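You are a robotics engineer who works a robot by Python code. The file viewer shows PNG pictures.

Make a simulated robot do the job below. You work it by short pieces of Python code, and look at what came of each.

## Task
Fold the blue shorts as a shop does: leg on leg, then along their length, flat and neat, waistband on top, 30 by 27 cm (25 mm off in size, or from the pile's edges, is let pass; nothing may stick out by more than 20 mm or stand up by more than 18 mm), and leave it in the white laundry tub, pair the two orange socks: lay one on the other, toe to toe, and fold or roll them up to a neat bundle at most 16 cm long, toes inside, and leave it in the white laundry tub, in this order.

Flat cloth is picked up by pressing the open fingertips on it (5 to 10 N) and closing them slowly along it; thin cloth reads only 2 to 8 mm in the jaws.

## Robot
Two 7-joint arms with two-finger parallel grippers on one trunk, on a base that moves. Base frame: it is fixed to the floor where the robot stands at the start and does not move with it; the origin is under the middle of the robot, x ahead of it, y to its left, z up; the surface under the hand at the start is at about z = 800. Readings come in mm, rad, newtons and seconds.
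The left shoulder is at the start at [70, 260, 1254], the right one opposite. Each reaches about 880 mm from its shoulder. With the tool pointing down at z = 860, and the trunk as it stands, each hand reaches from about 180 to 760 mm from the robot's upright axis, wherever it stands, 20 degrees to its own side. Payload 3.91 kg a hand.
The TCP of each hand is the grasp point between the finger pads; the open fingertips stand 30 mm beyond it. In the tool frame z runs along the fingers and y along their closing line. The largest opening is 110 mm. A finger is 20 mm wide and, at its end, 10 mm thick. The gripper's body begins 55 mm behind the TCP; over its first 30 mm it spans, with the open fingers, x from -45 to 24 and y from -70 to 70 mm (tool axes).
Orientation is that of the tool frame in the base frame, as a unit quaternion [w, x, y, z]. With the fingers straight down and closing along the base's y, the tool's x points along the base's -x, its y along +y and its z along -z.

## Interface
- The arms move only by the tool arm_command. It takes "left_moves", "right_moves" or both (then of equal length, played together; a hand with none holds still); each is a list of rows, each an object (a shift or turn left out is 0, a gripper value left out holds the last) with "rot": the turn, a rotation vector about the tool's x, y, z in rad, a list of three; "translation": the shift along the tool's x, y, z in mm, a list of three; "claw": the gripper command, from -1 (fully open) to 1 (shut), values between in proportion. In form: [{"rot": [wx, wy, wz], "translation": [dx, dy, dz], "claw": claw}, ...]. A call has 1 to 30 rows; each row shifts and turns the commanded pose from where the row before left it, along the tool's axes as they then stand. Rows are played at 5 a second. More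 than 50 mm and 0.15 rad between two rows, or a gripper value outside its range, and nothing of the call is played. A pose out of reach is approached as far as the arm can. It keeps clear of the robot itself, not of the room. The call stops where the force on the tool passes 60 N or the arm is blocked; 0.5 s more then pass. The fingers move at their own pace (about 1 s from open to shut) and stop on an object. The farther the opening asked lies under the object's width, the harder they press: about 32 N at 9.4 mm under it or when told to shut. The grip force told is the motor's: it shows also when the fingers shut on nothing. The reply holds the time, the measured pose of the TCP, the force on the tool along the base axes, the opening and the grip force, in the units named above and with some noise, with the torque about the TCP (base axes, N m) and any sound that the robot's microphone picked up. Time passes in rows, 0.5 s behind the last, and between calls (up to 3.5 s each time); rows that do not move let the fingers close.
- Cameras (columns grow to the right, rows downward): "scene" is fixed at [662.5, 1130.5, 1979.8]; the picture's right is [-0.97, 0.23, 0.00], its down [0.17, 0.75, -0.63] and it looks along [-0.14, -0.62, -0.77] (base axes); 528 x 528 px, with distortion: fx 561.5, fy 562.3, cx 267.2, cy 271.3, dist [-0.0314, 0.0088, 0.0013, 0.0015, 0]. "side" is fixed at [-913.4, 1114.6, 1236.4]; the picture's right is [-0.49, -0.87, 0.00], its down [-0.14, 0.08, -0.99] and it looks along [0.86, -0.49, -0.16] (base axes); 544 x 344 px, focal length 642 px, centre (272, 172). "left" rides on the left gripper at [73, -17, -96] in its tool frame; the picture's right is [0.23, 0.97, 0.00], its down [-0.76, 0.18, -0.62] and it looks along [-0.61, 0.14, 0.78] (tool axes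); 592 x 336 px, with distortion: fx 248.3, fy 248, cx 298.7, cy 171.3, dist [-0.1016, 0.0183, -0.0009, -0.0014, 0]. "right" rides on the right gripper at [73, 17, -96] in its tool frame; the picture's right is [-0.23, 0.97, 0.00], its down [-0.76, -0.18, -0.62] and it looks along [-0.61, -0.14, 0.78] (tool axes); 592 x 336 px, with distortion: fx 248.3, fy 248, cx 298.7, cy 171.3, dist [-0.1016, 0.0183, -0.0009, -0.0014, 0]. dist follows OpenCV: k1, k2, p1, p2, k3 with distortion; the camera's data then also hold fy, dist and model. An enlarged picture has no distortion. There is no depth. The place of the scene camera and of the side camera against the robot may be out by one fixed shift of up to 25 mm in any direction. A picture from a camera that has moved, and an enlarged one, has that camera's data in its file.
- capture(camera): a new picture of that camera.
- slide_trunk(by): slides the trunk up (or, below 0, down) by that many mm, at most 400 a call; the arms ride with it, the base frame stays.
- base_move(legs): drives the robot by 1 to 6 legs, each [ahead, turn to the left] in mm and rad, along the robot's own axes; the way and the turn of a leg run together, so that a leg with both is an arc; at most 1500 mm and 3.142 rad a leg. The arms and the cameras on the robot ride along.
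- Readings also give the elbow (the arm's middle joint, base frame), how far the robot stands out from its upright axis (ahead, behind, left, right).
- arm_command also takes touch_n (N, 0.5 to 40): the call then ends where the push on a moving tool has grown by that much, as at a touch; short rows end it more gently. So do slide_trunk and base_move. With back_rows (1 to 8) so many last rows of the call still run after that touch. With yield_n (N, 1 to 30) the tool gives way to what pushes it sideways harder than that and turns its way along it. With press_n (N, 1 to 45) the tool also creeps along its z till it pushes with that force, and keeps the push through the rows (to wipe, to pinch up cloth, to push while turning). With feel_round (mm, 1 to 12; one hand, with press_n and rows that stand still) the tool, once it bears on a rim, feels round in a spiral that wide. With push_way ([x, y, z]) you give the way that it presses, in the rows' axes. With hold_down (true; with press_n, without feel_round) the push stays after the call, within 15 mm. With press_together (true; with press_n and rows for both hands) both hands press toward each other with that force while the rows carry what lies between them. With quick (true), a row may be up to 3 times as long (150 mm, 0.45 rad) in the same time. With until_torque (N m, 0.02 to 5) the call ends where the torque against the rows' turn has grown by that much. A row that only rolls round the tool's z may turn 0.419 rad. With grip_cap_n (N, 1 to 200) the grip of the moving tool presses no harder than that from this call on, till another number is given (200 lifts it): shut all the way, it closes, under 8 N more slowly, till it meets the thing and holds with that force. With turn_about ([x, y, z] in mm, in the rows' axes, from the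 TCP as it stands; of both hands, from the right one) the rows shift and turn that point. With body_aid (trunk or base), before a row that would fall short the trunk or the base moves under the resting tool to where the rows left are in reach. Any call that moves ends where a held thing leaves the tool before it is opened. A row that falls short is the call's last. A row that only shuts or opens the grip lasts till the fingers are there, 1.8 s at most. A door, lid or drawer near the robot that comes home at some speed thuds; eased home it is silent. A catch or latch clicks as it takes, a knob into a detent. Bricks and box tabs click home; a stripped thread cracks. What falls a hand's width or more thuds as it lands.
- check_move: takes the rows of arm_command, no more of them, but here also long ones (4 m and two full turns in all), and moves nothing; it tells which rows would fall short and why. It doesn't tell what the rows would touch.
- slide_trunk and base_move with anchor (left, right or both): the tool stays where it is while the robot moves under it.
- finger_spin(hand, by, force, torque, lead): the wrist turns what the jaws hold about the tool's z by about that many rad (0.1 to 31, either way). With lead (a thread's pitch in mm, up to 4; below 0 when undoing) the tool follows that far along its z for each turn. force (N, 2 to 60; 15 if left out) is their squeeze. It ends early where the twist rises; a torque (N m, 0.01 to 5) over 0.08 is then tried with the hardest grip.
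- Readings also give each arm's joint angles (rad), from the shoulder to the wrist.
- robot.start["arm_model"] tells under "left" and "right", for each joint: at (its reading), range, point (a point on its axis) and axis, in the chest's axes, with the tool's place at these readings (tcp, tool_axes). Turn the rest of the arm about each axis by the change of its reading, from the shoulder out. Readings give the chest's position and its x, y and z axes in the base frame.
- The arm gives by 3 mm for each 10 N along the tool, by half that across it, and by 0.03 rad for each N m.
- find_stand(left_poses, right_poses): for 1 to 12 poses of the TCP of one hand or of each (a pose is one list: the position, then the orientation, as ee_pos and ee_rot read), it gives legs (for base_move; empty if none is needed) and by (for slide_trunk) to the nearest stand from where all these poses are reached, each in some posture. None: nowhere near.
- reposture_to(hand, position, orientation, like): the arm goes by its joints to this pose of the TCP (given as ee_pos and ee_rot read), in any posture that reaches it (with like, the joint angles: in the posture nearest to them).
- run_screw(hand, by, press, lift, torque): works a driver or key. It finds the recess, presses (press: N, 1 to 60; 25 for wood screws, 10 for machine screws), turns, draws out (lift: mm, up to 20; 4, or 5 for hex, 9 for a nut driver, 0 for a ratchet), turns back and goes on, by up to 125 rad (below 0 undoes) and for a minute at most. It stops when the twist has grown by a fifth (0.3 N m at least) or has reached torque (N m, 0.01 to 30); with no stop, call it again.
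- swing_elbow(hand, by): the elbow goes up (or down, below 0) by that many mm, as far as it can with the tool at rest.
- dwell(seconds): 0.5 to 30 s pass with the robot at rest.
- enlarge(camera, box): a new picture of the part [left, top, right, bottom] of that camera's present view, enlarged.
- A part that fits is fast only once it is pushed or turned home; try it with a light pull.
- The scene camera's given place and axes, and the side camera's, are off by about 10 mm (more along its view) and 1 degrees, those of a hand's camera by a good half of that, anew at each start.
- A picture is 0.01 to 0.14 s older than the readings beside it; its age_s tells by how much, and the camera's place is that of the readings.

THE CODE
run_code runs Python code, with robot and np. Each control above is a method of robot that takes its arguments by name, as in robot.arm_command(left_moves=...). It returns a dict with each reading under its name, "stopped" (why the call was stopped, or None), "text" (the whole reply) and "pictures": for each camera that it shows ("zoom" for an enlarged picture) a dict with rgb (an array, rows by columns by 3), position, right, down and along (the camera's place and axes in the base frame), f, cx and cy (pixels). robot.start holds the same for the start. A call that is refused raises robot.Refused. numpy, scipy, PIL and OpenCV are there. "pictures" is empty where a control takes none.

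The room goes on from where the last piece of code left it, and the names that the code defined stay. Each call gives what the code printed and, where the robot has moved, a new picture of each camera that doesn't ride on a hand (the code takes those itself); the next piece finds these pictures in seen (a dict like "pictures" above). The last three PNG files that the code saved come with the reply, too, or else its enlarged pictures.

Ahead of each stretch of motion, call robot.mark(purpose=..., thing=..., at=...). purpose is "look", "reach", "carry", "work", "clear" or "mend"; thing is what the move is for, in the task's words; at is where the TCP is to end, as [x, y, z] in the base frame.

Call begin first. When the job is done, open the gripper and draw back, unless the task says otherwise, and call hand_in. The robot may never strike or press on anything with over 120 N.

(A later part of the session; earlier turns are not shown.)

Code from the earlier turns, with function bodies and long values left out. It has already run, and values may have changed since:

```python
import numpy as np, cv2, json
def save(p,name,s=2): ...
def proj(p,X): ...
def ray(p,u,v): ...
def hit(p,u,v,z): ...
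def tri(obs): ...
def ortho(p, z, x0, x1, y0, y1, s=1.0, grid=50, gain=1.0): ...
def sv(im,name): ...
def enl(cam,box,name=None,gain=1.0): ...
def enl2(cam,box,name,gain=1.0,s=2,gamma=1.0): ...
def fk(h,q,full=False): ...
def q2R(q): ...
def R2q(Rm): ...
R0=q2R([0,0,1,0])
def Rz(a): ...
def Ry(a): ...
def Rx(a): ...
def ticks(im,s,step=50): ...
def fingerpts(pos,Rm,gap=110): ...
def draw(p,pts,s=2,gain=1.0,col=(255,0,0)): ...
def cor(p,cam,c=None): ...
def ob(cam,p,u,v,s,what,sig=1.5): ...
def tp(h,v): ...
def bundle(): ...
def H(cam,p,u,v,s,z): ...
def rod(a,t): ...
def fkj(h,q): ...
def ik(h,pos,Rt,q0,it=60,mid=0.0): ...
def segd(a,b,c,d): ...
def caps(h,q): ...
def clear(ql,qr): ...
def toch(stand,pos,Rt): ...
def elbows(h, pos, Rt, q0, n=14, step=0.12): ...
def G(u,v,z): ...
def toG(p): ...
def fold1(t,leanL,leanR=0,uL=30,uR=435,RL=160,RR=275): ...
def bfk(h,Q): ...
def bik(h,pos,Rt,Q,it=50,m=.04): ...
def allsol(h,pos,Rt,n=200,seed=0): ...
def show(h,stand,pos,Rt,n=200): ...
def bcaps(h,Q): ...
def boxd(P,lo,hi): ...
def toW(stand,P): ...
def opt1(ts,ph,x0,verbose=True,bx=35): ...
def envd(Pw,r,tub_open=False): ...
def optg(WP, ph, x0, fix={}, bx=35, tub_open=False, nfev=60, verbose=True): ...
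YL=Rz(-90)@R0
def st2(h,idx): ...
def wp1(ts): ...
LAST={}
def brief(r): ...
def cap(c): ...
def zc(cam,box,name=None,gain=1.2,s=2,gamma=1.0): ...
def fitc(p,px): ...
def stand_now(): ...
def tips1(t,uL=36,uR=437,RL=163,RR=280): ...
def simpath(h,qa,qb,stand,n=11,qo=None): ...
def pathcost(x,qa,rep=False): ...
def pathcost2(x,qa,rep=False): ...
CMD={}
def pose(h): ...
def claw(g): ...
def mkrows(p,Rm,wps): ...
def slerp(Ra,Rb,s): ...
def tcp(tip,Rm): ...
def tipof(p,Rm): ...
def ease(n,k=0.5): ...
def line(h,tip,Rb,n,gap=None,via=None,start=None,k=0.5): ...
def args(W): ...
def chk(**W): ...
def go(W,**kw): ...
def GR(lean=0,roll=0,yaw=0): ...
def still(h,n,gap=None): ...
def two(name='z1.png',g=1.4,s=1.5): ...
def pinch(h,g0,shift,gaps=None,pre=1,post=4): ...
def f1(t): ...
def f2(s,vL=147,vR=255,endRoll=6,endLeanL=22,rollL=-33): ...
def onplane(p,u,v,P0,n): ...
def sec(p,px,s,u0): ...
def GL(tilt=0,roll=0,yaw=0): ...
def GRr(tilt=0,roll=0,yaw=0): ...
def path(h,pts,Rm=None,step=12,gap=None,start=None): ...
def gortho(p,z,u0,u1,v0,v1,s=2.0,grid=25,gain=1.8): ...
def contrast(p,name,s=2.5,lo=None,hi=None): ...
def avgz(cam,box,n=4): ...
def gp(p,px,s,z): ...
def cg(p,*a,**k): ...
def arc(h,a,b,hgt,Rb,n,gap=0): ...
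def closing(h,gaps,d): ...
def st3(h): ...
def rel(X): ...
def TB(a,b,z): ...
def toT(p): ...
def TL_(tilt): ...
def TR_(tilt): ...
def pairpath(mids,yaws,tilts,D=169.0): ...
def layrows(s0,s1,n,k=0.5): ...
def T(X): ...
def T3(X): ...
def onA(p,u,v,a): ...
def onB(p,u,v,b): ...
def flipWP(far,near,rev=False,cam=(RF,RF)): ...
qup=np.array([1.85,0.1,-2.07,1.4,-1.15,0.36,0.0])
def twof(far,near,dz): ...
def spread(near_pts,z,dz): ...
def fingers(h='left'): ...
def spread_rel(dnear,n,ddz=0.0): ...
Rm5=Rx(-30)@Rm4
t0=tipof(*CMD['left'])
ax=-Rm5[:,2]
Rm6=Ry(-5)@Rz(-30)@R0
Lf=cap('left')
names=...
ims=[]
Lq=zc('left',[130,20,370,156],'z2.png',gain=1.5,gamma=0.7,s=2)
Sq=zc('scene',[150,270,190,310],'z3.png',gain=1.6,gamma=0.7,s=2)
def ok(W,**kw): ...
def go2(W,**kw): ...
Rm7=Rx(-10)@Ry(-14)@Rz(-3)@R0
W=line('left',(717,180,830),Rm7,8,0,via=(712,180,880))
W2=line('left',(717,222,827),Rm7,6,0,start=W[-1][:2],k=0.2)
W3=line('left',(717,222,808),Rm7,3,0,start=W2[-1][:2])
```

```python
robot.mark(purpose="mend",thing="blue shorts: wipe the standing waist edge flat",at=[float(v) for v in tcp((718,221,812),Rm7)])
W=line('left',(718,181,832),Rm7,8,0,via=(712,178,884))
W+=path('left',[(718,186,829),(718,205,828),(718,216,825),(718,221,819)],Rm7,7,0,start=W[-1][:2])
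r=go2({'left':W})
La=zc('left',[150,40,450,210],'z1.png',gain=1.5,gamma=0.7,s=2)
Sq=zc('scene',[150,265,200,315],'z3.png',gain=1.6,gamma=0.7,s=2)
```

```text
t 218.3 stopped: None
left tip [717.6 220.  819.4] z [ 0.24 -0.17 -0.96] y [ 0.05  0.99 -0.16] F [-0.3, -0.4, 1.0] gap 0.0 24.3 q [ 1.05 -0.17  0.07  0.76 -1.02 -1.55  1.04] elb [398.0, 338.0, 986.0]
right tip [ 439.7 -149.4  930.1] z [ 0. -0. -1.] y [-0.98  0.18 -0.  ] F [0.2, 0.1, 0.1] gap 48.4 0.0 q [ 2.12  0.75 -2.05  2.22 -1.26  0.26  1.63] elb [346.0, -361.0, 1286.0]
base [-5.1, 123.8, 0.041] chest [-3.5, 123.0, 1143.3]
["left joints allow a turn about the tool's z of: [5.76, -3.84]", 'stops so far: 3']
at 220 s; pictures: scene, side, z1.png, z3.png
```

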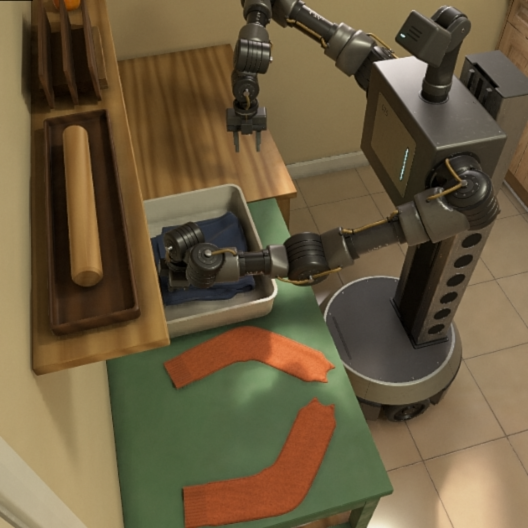

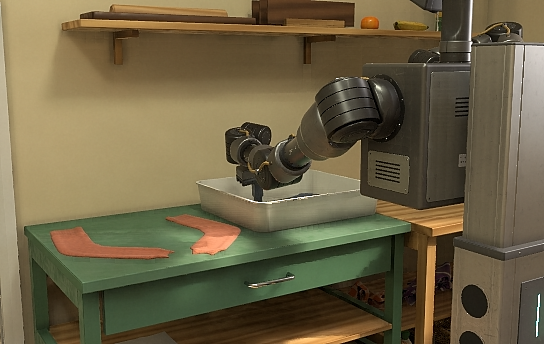

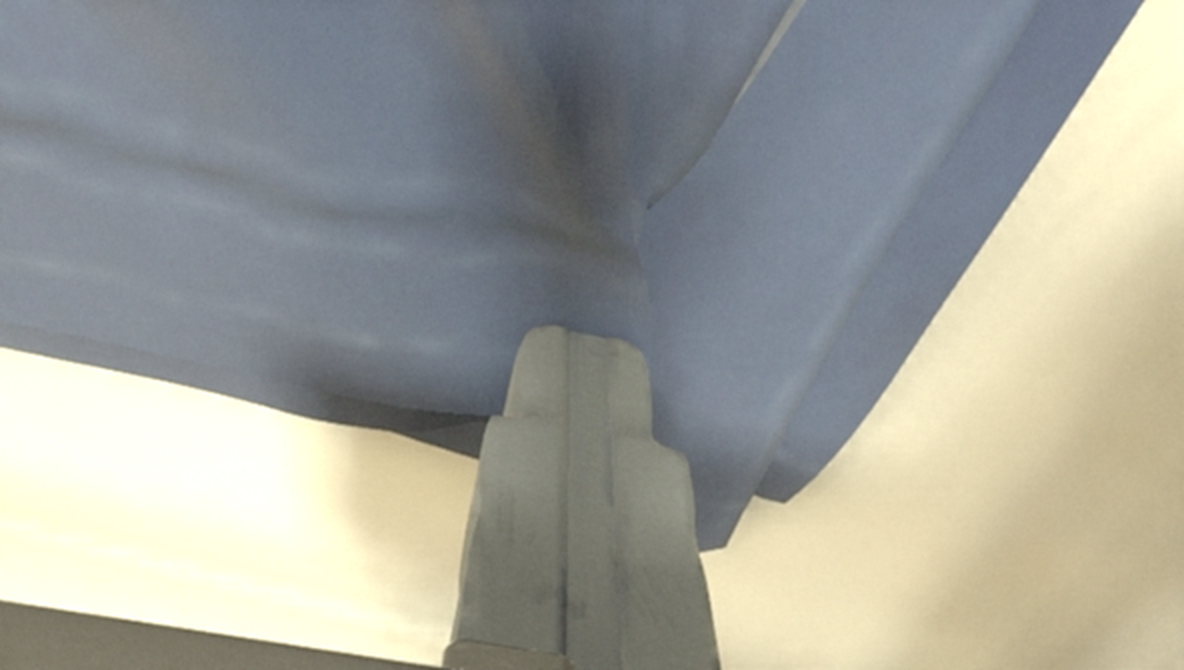

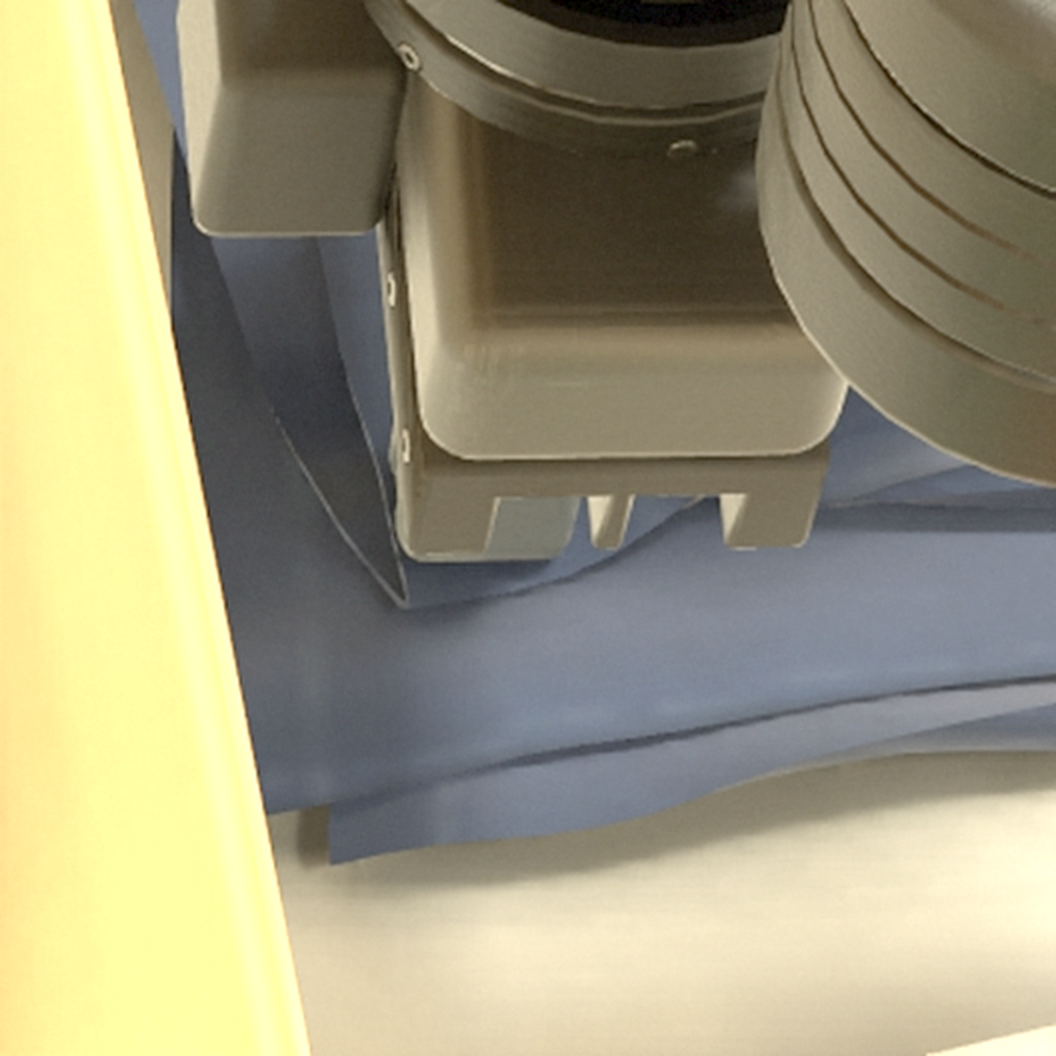

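```python
pw=[float(v) for v in Rm7.T@np.array([0,0,-1.])]
r=go({'left':still('left',7,None)},press_n=7,push_way=pw)
CMD.clear()
t0=tipof(*pose('left'))
W=path('left',[t0+[0,0,12],t0+[0,1,30],t0+[-6,6,55]],Rm7,[4,9,13],None)
r=go2({'left':W}); CMD.clear()
La=zc('left',[150,20,450,190],'z1.png',gain=1.5,gamma=0.7,s=2)
Dz2=zc('side',[235,175,325,215],'z2.png',gain=1.3,gamma=0.8,s=2)
Sq=zc('scene',[150,255,210,315],'z3.png',gain=1.6,gamma=0.7,s=2)
```

```text
t 221.6 stopped: None
left tip [718.  219.9 813.5] z [ 0.24 -0.17 -0.96] y [ 0.05  0.99 -0.16] F [-1.3, 0.0, 6.2] gap 0.0 23.8 q [ 1.05 -0.16  0.04  0.75 -1.   -1.52  1.03] elb [397.0, 340.0, 984.0]
right tip [ 439.1 -149.4  930.3] z [ 0.01 -0.   -1.  ] y [-0.98  0.18 -0.01] F [0.0, 0.2, 0.0] gap 48.4 0.0 q [ 2.12  0.75 -2.05  2.22 -1.26  0.26  1.63] elb [346.0, -361.0, 1285.0]
base [-5.1, 123.8, 0.041] chest [-4.2, 122.9, 1143.3]
["left joints allow a turn about the tool's z of: [5.76, -3.84]", 'stops so far: 3']
t 224.0 stopped: None
left tip [712.2 226.5 864.9] z [ 0.24 -0.17 -0.96] y [ 0.05  0.99 -0.16] F [-0.2, -0.2, 0.3] gap 0.0 24.2 q [ 1.09 -0.23  0.27  0.83 -1.14 -1.76  1.08] elb [401.0, 321.0, 999.0]
right tip [ 439.7 -149.4  930.1] z [ 0. -0. -1.] y [-0.98  0.18 -0.  ] F [-0.1, 0.0, 0.1] gap 48.4 0.1 q [ 2.12  0.75 -2.05  2.22 -1.26  0.26  1.63] elb [346.0, -361.0, 1286.0]
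base [-5.1, 123.8, 0.041] chest [-3.4, 123.0, 1143.3]
["left joints allow a turn about the tool's z of: [4.538, -4.189]", 'stops so far: 3']
at 224 s; pictures: scene, side, z1.png, z2.png, z3.png
```

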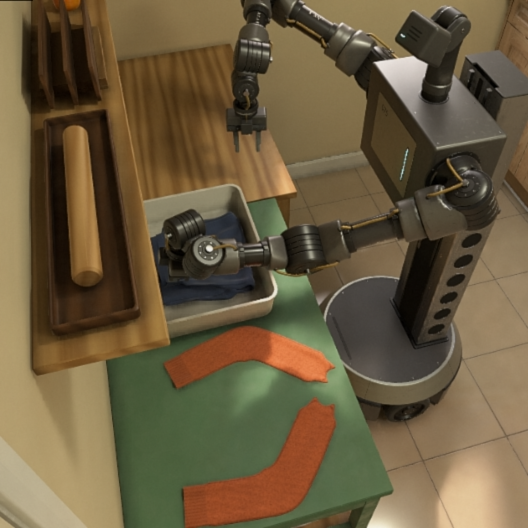

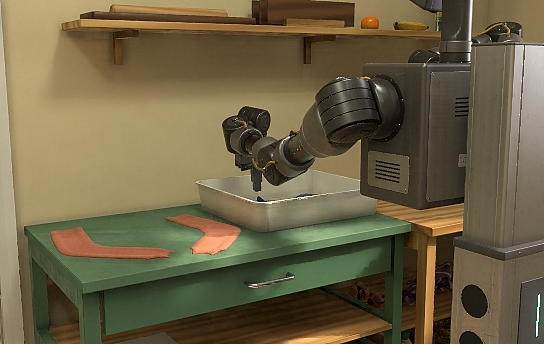

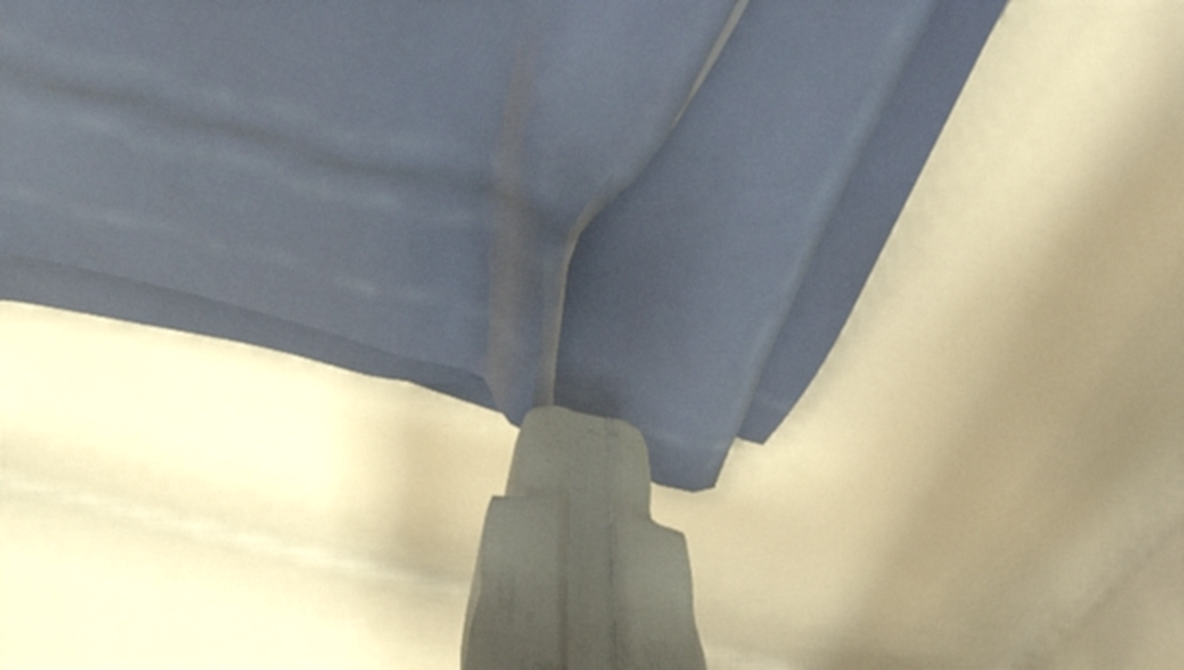

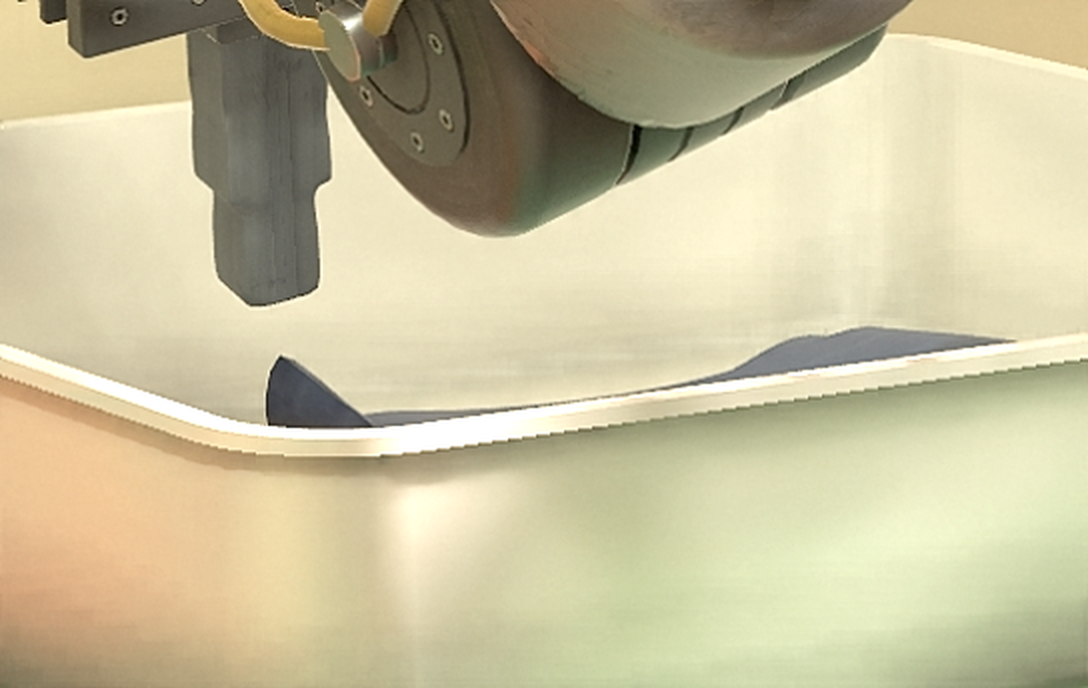

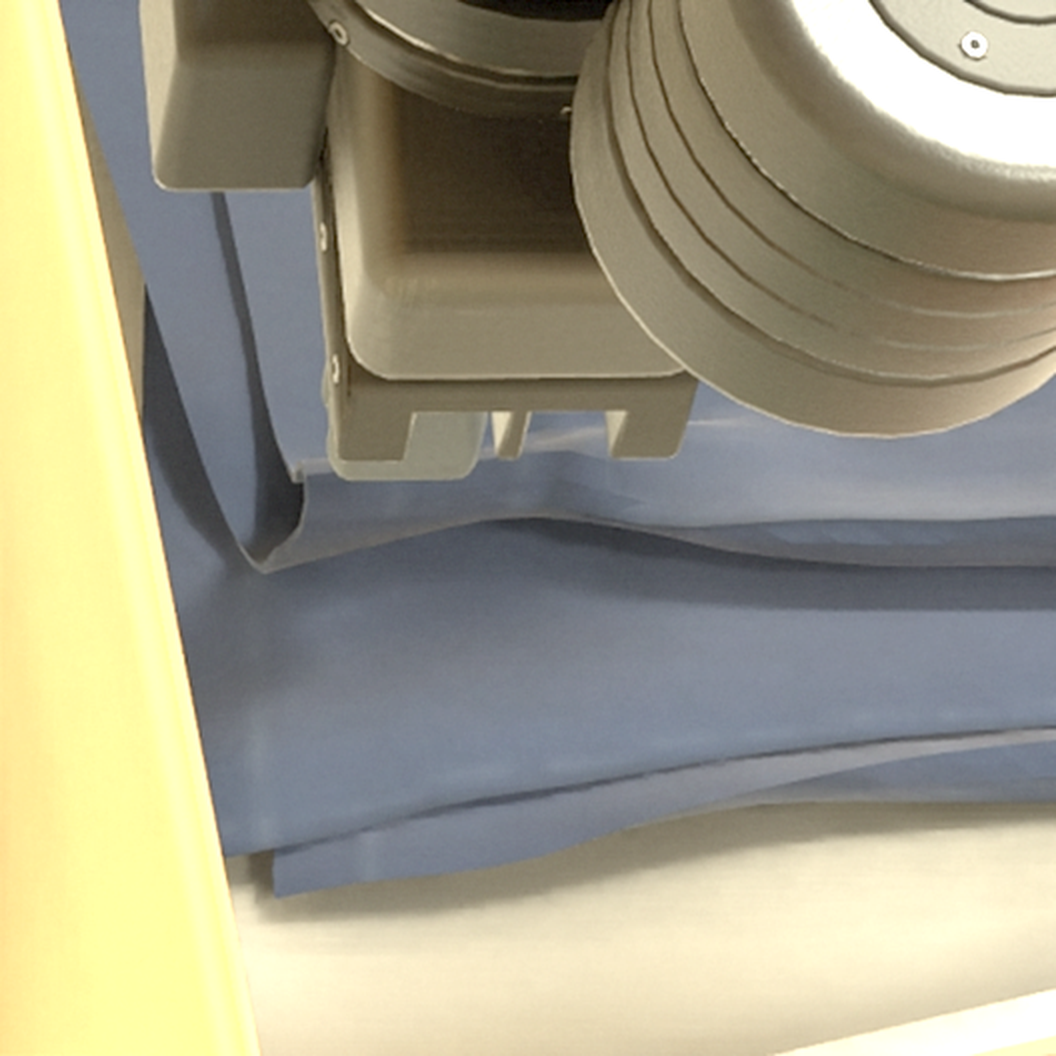

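```python
def RT(az,tilt=0,tdir=None):
    # camera azimuth az (deg); fingers lean by tilt toward tdir
    Rv=Rz(az-180)@R0
    if tilt: Rv=Rz(tdir)@Ry(-tilt)@Rz(-tdir)@Rv
    return Rv
print(np.allclose(RT(90),YL))
def seq(az0,dy):
    az1=az0+dy
    return [((412,513,803),RT(az0),(2,2,3)),
     ((500,520,1000),RT(az0+dy*0.25,20,10),(20,20,40)),
     ((600,620,1165),RT(az0+dy*0.7,45,20),(20,20,40)),
     ((762,805,1160),RT(az1,65,28.6),(8,8,5)),
     ((610,722,1000),RT(az1,45,28.6),(10,10,5)),
     ((445,632,818),RT(az1,20,28.6),(8,8,4))]
qd=np.array([0.9,0.5,0,1.3,0,-1.3,0.0])
for nm,q0,az0,dy,q70 in[('down',qd,255.5,-137,1.0),('up',qup,75.5,-137,0.8),('up',qup,-104.5,223,-2.2)]:
    S_=seq(az0,dy); Q=np.tile(q0,(6,1)); Q[:,6]=q70+np.radians(dy)*np.array([0,.25,.7,1,1,1])
    x0=np.r_[1.23,12.5,np.radians(2.3),Q.ravel()]
    print('==',nm,az0,dy)
    optg({'left':[(np.array(a,float),b,c) for a,b,c in S_]},[0]*6,x0,fix={'by':123,'hd':2.3},bx=-3,nfev=100)
```

```text
True
== down 255.5 -137
cost 3.2 by 123 cz [1398.] hd [2.] clear [0. 0. 0. 0. 0. 0.]
left err [0. 0. 0. 0. 0. 0.] rot [[-0.0, -0.0, -0.0], [3.0, -8.0, -4.0], [3.0, -4.0, 7.0], [-1.0, -4.0, -1.0], [0.0, -0.0, 0.0], [1.0, 0.0, 0.0]] env [ 90. 189. 141.  34. 194. 207.]
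[[ 0.12  0.08  0.08  1.52  0.74 -1.68  0.44]
 [ 0.17  0.11  0.12  2.04  0.5  -1.76  0.02]
 [ 0.45  0.31  0.14  1.97  0.15 -1.63 -0.61]
 [ 0.78  0.54  0.11  0.98 -0.18 -0.63 -1.16]
 [ 0.34  0.38  0.35  1.48 -0.36 -1.12 -1.1 ]
 [ 0.06  0.18  0.48  1.54 -0.48 -1.28 -1.1 ]]
== up 75.5 -137
cost 3.0 by 123 cz [1282.] hd [2.] clear [0. 0. 0. 0. 0. 0.]
left err [0. 0. 0. 0. 0. 0.] rot [[-0.0, -0.0, -0.0], [-2.0, 0.0, -14.0], [-3.0, 1.0, -6.0], [-1.0, -0.0, 1.0], [-0.0, 0.0, -0.0], [-0.0, 0.0, -0.0]] env [105. 191. 116.  37. 196. 171.]
[[ 1.48  0.87 -2.17  1.84 -0.93 -0.22  0.62]
 [ 1.96  1.02 -2.14  2.06 -1.02 -0.18 -0.16]
 [ 2.28  1.07 -2.2   1.88 -1.02 -0.28 -1.33]
 [ 1.92  0.86 -2.32  1.06 -0.39 -0.33 -2.44]
 [ 1.89  1.09 -2.31  1.64 -0.64 -0.52 -2.26]
 [ 1.56  1.09 -2.32  1.84 -0.67 -0.5  -2.06]]
== up -104.5 223
cost 3.0 by 123 cz [1205.] hd [2.] clear [0. 0. 0. 0. 0. 0.]
left err [0. 0. 0. 0. 0. 0.] rot [[0.0, -0.0, 0.0], [-2.0, 0.0, -1.0], [-1.0, -1.0, -16.0], [-0.0, -4.0, -1.0], [-1.0, -0.0, -0.0], [-0.0, 0.0, -0.0]] env [ 90. 190. 128.  34. 193. 209.]
[[ 1.75  0.88 -2.29  2.   -0.99 -0.13 -2.39]
 [ 2.14  0.97 -2.1   2.1  -1.22 -0.07 -1.39]
 [ 2.26  1.14 -1.91  1.8  -1.16 -0.14 -0.34]
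 [ 1.86  0.96 -1.87  1.07 -0.52 -0.39  0.4 ]
 [ 1.88  1.16 -1.97  1.67 -0.95 -0.51  0.84]
 [ 1.65  1.2  -2.1   1.97 -0.99 -0.46  1.14]]
at 224 s; pictures: none, as the robot has not moved
```

```python
print(LAST['trunk travel left (down, up)'])
qa=np.array(LAST['left_joint angles']); st=stand_now(); s_=(st[0],st[1],st[2],st[3]+120)
Rp=RT(75.5)
Q,pts=allsol('left',*toch(s_,tcp((412,513,930),Rp),Rp),300)
qt=np.array([1.75,0.9,-2.15,2.0,-1.0,-0.05,0.6]); qb=Q[np.argmin(np.linalg.norm(Q-qt,axis=1))]; print(np.round(qb,2))
QQ=qa+(qb-qa)*np.linspace(0,1,15)[:,None]
p,Rt,pts,C,rad=bcaps('left',QQ); Rb=Rz(s_[2]); o=np.array([s_[0],s_[1],s_[3]])
Cw=C@Rb.T+o; tips=(p+Rt[:,:,2]*30)@Rb.T+o
ed=envd(Cw,rad)
for i in range(15): print(np.round(tips[i]),np.round(Rb@Rt[i][:,2],2),'env',round(ed[i].min()),'elbow',np.round(Rb@pts[i,3]+o))
```

```text
[-653.0, 287.0]
[ 1.85  0.95 -2.15  2.09 -1.19 -0.03  0.8 ]
[712. 226. 986.] [ 0.24 -0.17 -0.96] env 69 elbow [ 402.  321. 1120.]
[ 754.  258. 1048.] [ 0.44 -0.1  -0.89] env 34 elbow [ 412.  348. 1138.]
[ 782.  277. 1111.] [ 0.61 -0.04 -0.79] env 24 elbow [ 420.  374. 1156.]
[ 796.  286. 1166.] [ 0.74 -0.02 -0.67] env 1 elbow [ 425.  401. 1175.]
[ 800.  285. 1209.] [ 0.82 -0.02 -0.57] env -36 elbow [ 427.  428. 1193.]
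[ 795.  280. 1233.] [ 0.87 -0.05 -0.49] env -32 elbow [ 426.  455. 1212.]
[ 785.  275. 1238.] [ 0.89 -0.09 -0.45] env -21 elbow [ 422.  482. 1229.]
[ 769.  276. 1224.] [ 0.88 -0.12 -0.46] env -8 elbow [ 415.  509. 1246.]
[ 749.  286. 1194.] [ 0.85 -0.15 -0.51] env 7 elbow [ 404.  536. 1262.]
[ 722.  307. 1151.] [ 0.79 -0.15 -0.6 ] env 38 elbow [ 391.  563. 1276.]
[ 686.  341. 1101.] [ 0.7  -0.13 -0.71] env 82 elbow [ 375.  590. 1288.]
[ 637.  384. 1049.] [ 0.57 -0.09 -0.82] env 135 elbow [ 356.  616. 1299.]
[ 576.  431. 1000.] [ 0.41 -0.04 -0.91] env 130 elbow [ 334.  641. 1307.]
[500. 476. 960.] [ 0.22 -0.01 -0.98] env 131 elbow [ 309.  665. 1312.]
[412. 513. 930.] [ 0.  0. -1.] env 158 elbow [ 282.  686. 1315.]
at 224 s; pictures: none, as the robot has not moved
```

```python
def clear_now(h,q,stand):
    p,Rt,pts,C,rad=bcaps(h,np.array([q])); Rb=Rz(stand[2]); o=np.array([stand[0],stand[1],stand[3]])
    Cw=C@Rb.T+o; return np.round(envd(Cw,rad,True)[0]),np.round(Cw[0])
for dz in(150,200,257):
    e,Cw=clear_now('left',qa,(st[0],st[1],st[2],st[3]+dz)); print(dz,e.min(),Cw[12:18].tolist())
for cz in(1330,1400,1425):
    print(cz); show('left',(st[0],st[1],st[2],cz),tcp((412,513,803),RT(255.5)),RT(255.5),200)
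```

```text
150 44.0 [[632.0, 328.0, 1193.0], [660.0, 264.0, 1227.0], [674.0, 254.0, 1169.0], [690.0, 204.0, 1135.0], [695.0, 287.0, 1121.0], [610.0, 249.0, 1123.0]]
200 14.0 [[632.0, 328.0, 1243.0], [660.0, 264.0, 1277.0], [674.0, 254.0, 1219.0], [690.0, 204.0, 1185.0], [695.0, 287.0, 1171.0], [610.0, 249.0, 1173.0]]
257 10.0 [[632.0, 328.0, 1300.0], [660.0, 264.0, 1334.0], [674.0, 254.0, 1276.0], [690.0, 204.0, 1242.0], [695.0, 287.0, 1228.0], [610.0, 249.0, 1230.0]]
1330
   left [ 0.11  0.04  0.29  1.77  0.02 -1.88  0.96] elbow [125. 412. 958.]
   left [ 0.16 -0.07  0.52  1.76 -0.44 -1.9   1.19] elbow [144. 380. 961.]
   left [ 0.1   0.15  0.07  1.75  0.47 -1.9   0.74] elbow [121. 449. 961.]
   left [ 0.27 -0.15  0.77  1.71 -0.91 -1.94  1.42] elbow [178. 354. 972.]
   left [ 0.14  0.3  -0.2   1.7   1.   -1.96  0.48] elbow [133. 495. 975.]
   left [ 0.7   0.85 -1.03  1.63 -1.43 -0.54 -2.84] elbow [ 232.  659. 1134.]
   left [ 1.16 -0.36  1.81  1.67  1.22 -0.42 -1.57] elbow [ 392.  293. 1179.]
   left [ 1.06  0.9  -1.65  1.69 -1.12 -0.36 -2.71] elbow [ 271.  671. 1202.]
   left [ 1.47 -0.18  2.39  1.73  0.75 -0.22 -1.8 ] elbow [ 430.  354. 1271.]
   left [ 1.44  0.78 -2.31  1.73 -0.75 -0.21 -2.54] elbow [ 325.  647. 1271.]
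1400
   left [ 0.09  0.03  0.31  1.56 -0.01 -1.66  0.98] elbow [ 119.  408. 1026.]
   left [ 0.12  0.01  0.44  1.54 -0.48 -1.66  1.31] elbow [ 127.  405. 1028.]
   left [ 0.1   0.06  0.16  1.54  0.48 -1.66  0.63] elbow [ 123.  416. 1028.]
   left [ 0.17  0.01  0.56  1.48 -0.94 -1.67  1.66] elbow [ 145.  409. 1032.]
   left [ 0.16  0.09  0.02  1.47  1.01 -1.68  0.23] elbow [ 143.  425. 1033.]
   left [ 0.24  0.04  0.64  1.37 -1.4  -1.69  2.05] elbow [ 170.  422. 1040.]
   left [ 0.67 -0.32  1.12  1.37  1.43 -0.83 -1.07] elbow [ 300.  303. 1121.]
   left [ 0.93 -0.35  1.62  1.43  1.19 -0.55 -1.28] elbow [ 353.  298. 1180.]
   left [ 0.79  0.82 -1.38  1.46 -1.08 -0.45 -2.96] elbow [ 249.  648. 1205.]
   left [ 1.2  -0.25  2.15  1.49  0.88 -0.31 -1.53] elbow [ 400.  331. 1248.]
   left [ 1.04  0.8  -1.86  1.5  -0.87 -0.31 -2.8 ] elbow [ 288.  645. 1249.]
   left [ 1.27  0.7  -2.33  1.53 -0.62 -0.19 -2.61] elbow [ 332.  622. 1291.]
1425
   left [ 0.09  0.03  0.3   1.48  0.   -1.58  0.97] elbow [ 120.  408. 1052.]
   left [ 0.11  0.03  0.21  1.46  0.46 -1.58  0.61] elbow [ 128.  405. 1053.]
   left [ 0.11  0.05  0.4   1.45 -0.49 -1.57  1.37] elbow [ 125.  417. 1053.]
   left [ 0.18  0.01  0.15  1.38  0.95 -1.55  0.18] elbow [ 152.  399. 1058.]
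   left [ 0.15  0.09  0.45  1.38 -0.95 -1.55  1.78] elbow [ 139.  437. 1058.]
   left [ 0.29 -0.06  0.28  1.27  1.36 -1.43 -0.33] elbow [ 195.  375. 1072.]
   left [ 0.21  0.23  0.3   1.27 -1.37 -1.41  2.3 ] elbow [ 158.  485. 1073.]
   left [ 0.47 -0.22  0.73  1.25  1.41 -1.09 -0.73] elbow [ 250.  329. 1103.]
   left [ 0.27  0.47 -0.17  1.26 -1.4  -1.07  2.7 ] elbow [ 171.  556. 1106.]
   left [ 0.67 -0.32  1.18  1.29  1.29 -0.8  -0.98] elbow [ 298.  305. 1144.]
   left [ 0.41  0.65 -0.65  1.3  -1.27 -0.77  2.95] elbow [ 196.  606. 1149.]
   left [ 0.94 -0.32  1.73  1.36  1.07 -0.5  -1.25] elbow [ 355.  308. 1204.]
   left [ 0.84  0.78 -1.56  1.38 -0.94 -0.39 -2.96] elbow [ 263.  639. 1232.]
   left [ 1.07  0.74 -2.02  1.42 -0.74 -0.25 -2.77] elbow [ 303.  630. 1271.]
   left [ 1.26 -0.12  2.44  1.44  0.64 -0.2  -1.65] elbow [ 410.  373. 1288.]
   left [ 1.27  0.61 -2.48  1.46 -0.48 -0.14 -2.55] elbow [ 347.  599. 1308.]
at 224 s; pictures: none, as the robot has not moved
```

```python
robot.mark(purpose="reach",thing="orange sock next to the tub, by its toe",at=[412,513,833])
r=brief(robot.slide_trunk(by=150)); CMD.clear()
Sz13=zc('scene',[150,215,270,320],'z3.png',gain=1.6,gamma=0.7,s=2)
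Rf=cap('right'); save(np.clip(255*(Rf['rgb']/255.)**0.7*1.3,0,255).astype(np.uint8),'z1.png',2)
Lf=cap('left'); save(np.clip(255*(Lf['rgb']/255.)**0.7*1.3,0,255).astype(np.uint8),'z2.png',2)
```

```text
t 226.4 stopped: None
left tip [ 712.   226.4 1013.5] z [ 0.24 -0.17 -0.95] y [ 0.05  0.98 -0.16] F [0.1, 0.0, 0.3] gap 0.0 23.9 q [ 1.09 -0.23  0.26  0.83 -1.16 -1.75  1.09] elb [400.0, 322.0, 1147.0]
right tip [ 440.3 -150.1 1079.3] z [ 0. -0. -1.] y [-0.98  0.18 -0.  ] F [0.2, -0.1, 0.1] gap 48.4 0.1 q [ 2.12  0.75 -2.05  2.22 -1.26  0.25  1.63] elb [346.0, -361.0, 1435.0]
base [-5.1, 123.8, 0.041] chest [-3.0, 122.7, 1293.4]
at 226 s; pictures: scene, side, z3.png, z1.png, z2.png
```

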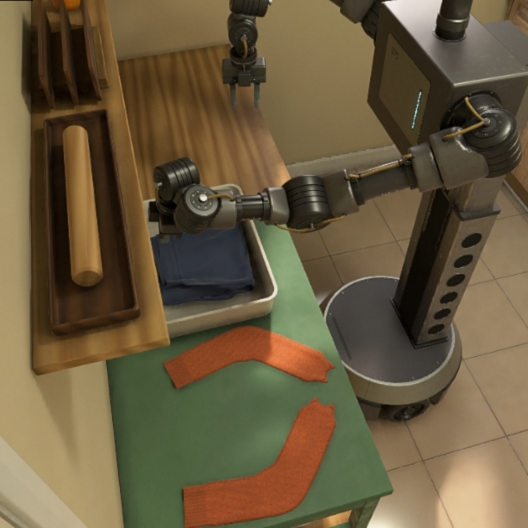

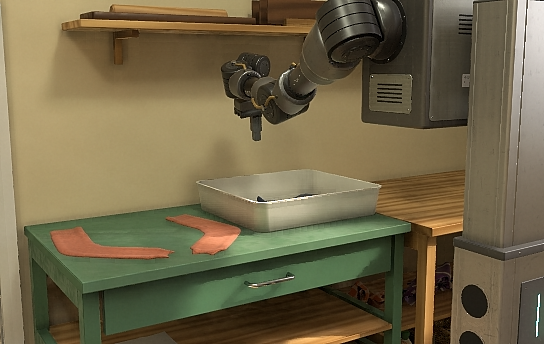

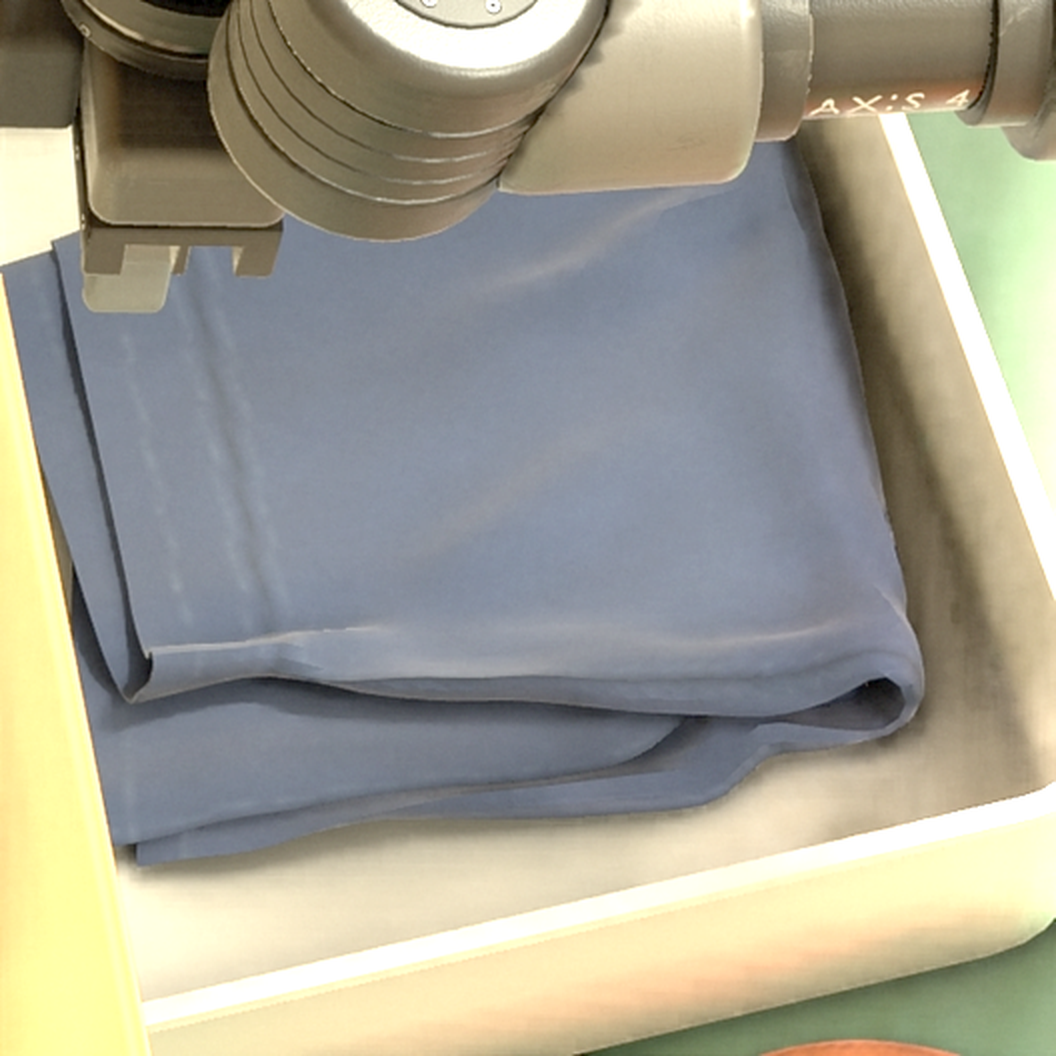

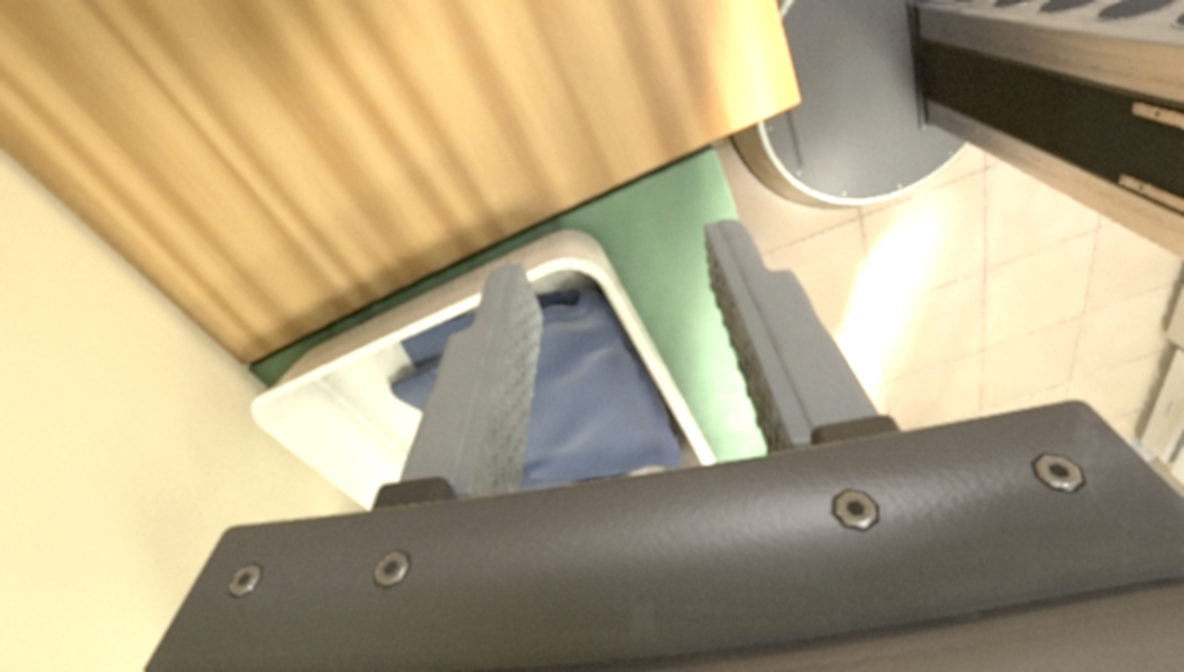

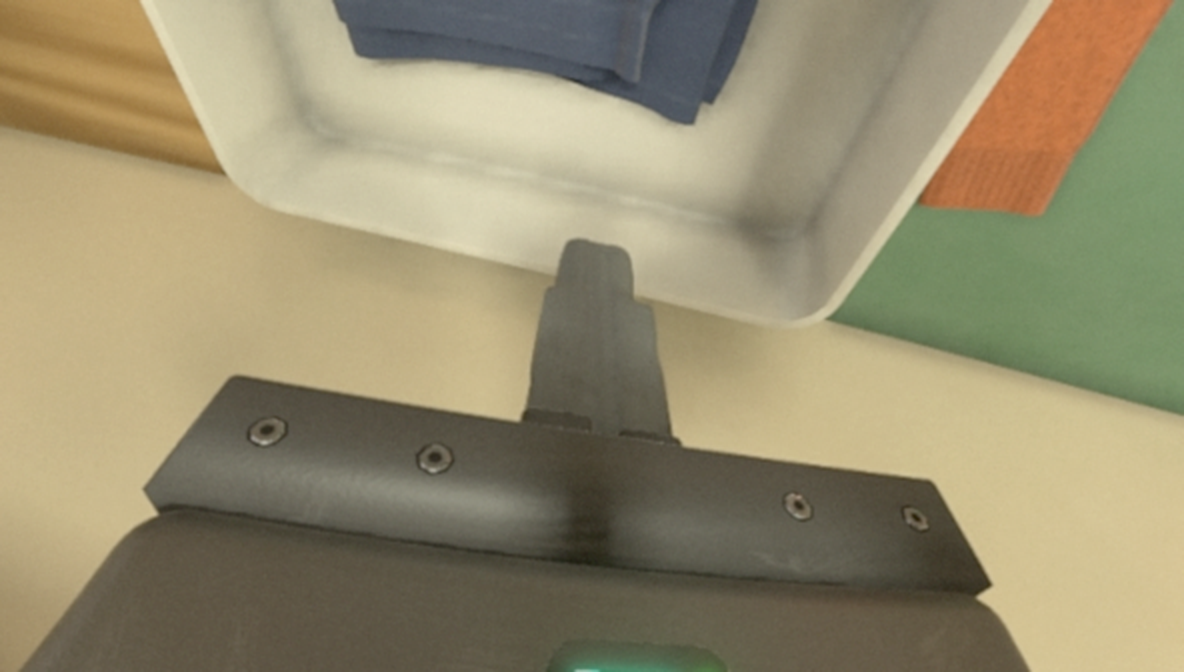

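```python
Rq=zc('right',[240,130,370,250],'z1.png',gain=1.4,gamma=0.7,s=2)
Lq=zc('left',[260,0,390,74],'z2.png',gain=1.5,gamma=0.7,s=2)
Dz2=zc('side',[235,175,325,215],None)
Sq=zc('scene',[222,255,267,310],'z3.png',gain=1.6,gamma=0.7,s=2)
X,e=tri([(Dz2,283/2,355/2),(Sz13,152/2,653/2)]); print('flap top',np.round(X,1),e)
```

```text
flap top [726.3 211.2 842.4] [np.float64(0.4), np.float64(0.4)]
at 226 s; pictures: z1.png, z2.png, z3.png
```

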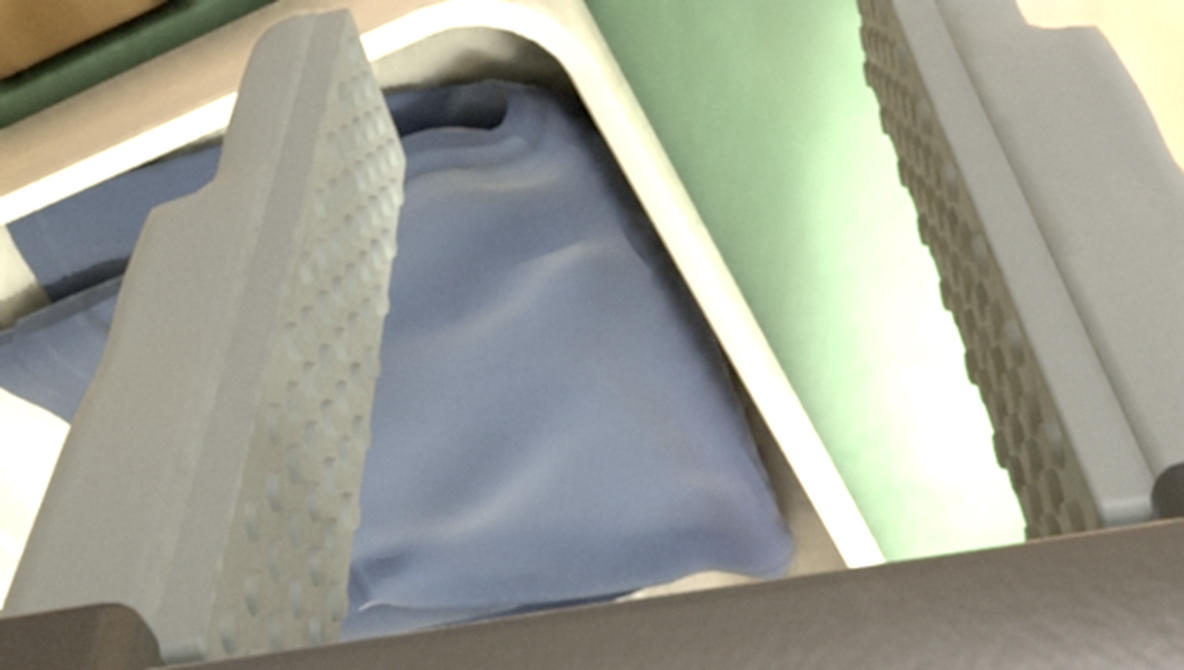

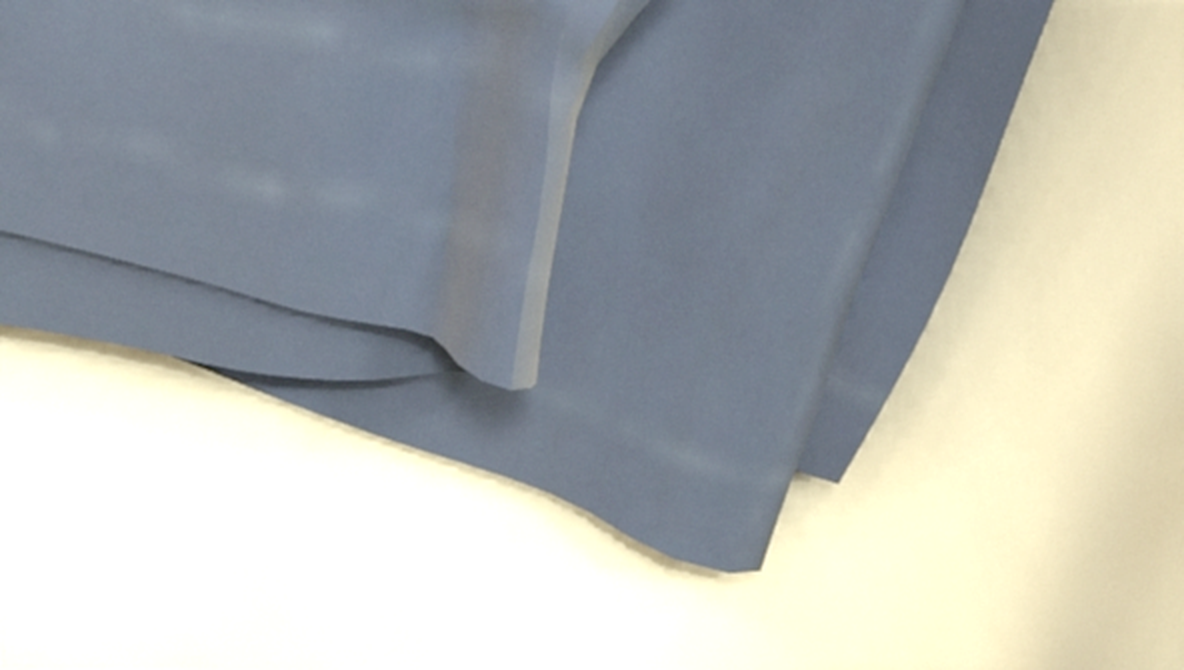

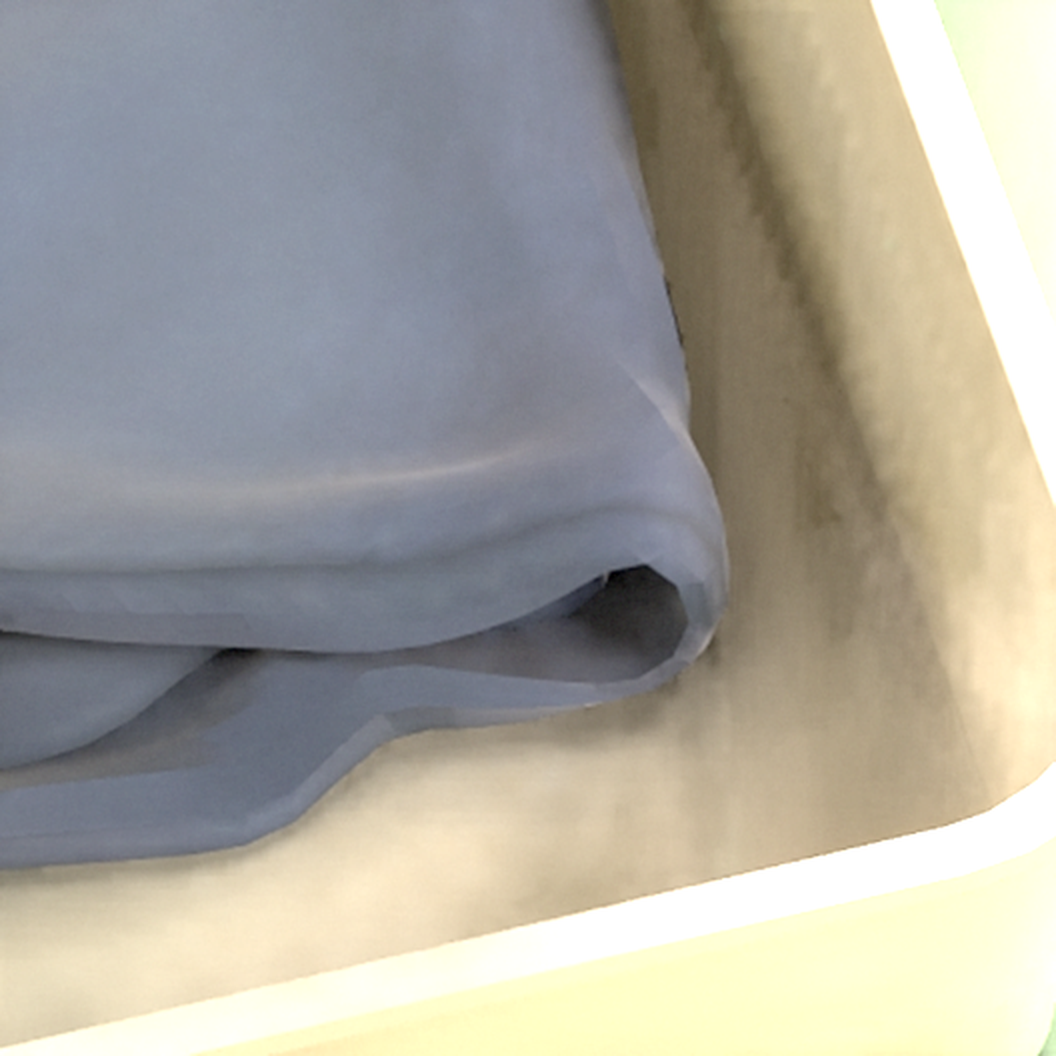

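```python
def onY(p,u,v,y):
    d=ray(p,u,v); o=p['position']; return o+d*(y-o[1])/d[1]
for uv in[(730,572),(700,577),(775,575),(660,587),(620,597),(450,610)]:
    print(uv,[np.round(onY(Rq,uv[0]/2,uv[1]/2,y)) for y in(245,252,260)])
for uv in[(643,566),(685,620),(620,508),(600,705),(730,580)]:
    print('scene',uv,[np.round(onY(Sq,uv[0]/2,uv[1]/2,y)) for y in(250,257,264)])
print(np.round(Rq['position']))
```

```text
(730, 572) [array([536., 245., 835.]), array([537., 252., 830.]), array([540., 260., 823.])]
(700, 577) [array([549., 245., 834.]), array([551., 252., 828.]), array([553., 260., 822.])]
(775, 575) [array([517., 245., 842.]), array([518., 252., 837.]), array([520., 260., 831.])]
(660, 587) [array([567., 245., 833.]), array([570., 252., 828.]), array([572., 260., 822.])]
(620, 597) [array([586., 245., 833.]), array([588., 252., 828.]), array([591., 260., 821.])]
(450, 610) [array([669., 245., 816.]), array([673., 252., 810.]), array([677., 260., 804.])]
scene (643, 566) [array([517., 250., 817.]), array([518., 257., 827.]), array([519., 264., 836.])]
scene (685, 620) [array([511., 250., 804.]), array([512., 257., 813.]), array([513., 264., 822.])]
scene (620, 508) [array([519., 250., 831.]), array([520., 257., 840.]), array([521., 264., 849.])]
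scene (600, 705) [array([524., 250., 788.]), array([525., 257., 798.]), array([526., 264., 807.])]
scene (730, 580) [array([505., 250., 811.]), array([506., 257., 820.]), array([507., 264., 829.])]
[ 417. -217. 1198.]
at 226 s; pictures: none, as the robot has not moved
```

```python
PB=np.array([(740.5,498),(765,422),(597,460),(555,462),(444,548),(399,559.5),(371,525),(391,477),(567,362)])
PA=np.array([(755,723),(764,806),(607,731.5),(565,720),(477,610),(436,589),(401,614),(410,662),(545,817)])
cb_,ca_=PB.mean(0),PA.mean(0); U,_,Vt=np.linalg.svd((PA-ca_).T@(PB-cb_)); M=U@Vt; print(np.linalg.det(M))
B2A=lambda p:(np.array(p,float)[:2]-cb_)@M.T+ca_
print(np.round([B2A(p) for p in PB]-PA,1))
gB=np.array([406,515.]); dB=np.array([np.cos(np.radians(-18)),np.sin(np.radians(-18))]); gA=B2A(gB); dA=M@dB
print(gA,np.degrees(np.arctan2(dA[1],dA[0])))
Rm8=RT(215,24,5)
W=line('left',(570,375,935),Rm8,11,36,via=(630,280,980))
if ok({'left':W}): r=go({'left':W})
Lf=cap('left'); save(np.clip(255*(Lf['rgb']/255.)**0.7*1.3,0,255).astype(np.uint8),'z1.png',2)
```

```text
-0.9999999999999994
[[-1.3  3.3]
 [-4.2 -0. ]
 [-1.7 -1.7]
 [-0.  -2. ]
 [ 0.1 -1.5]
 [ 0.  -2.2]
 [-0.2 -0.2]
 [-1.   3.2]
 [ 8.3  1.1]]
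[432.45028297 631.71448683] 31.502020661581412
t 230.3 stopped: None
left tip [569.4 374.6 936.3] z [ 0.4   0.04 -0.91] y [-0.53  0.82 -0.2 ] F [0.0, 0.2, 0.5] gap 35.9 0.0 q [ 0.4   0.04 -0.15  1.91  0.04 -1.88  0.68] elb [230.0, 402.0, 956.0]
right tip [ 439.9 -149.9 1080. ] z [ 0. -0. -1.] y [-0.98  0.18 -0.  ] F [0.5, 0.0, 0.1] gap 48.4 0.0 q [ 2.12  0.75 -2.05  2.22 -1.26  0.26  1.63] elb [346.0, -361.0, 1435.0]
base [-5.1, 123.8, 0.041] chest [-3.5, 123.0, 1293.3]
["left joints allow a turn about the tool's z of: [0.349, -2.618]", 'stops so far: 3']
at 230 s; pictures: scene, side, z1.png
```

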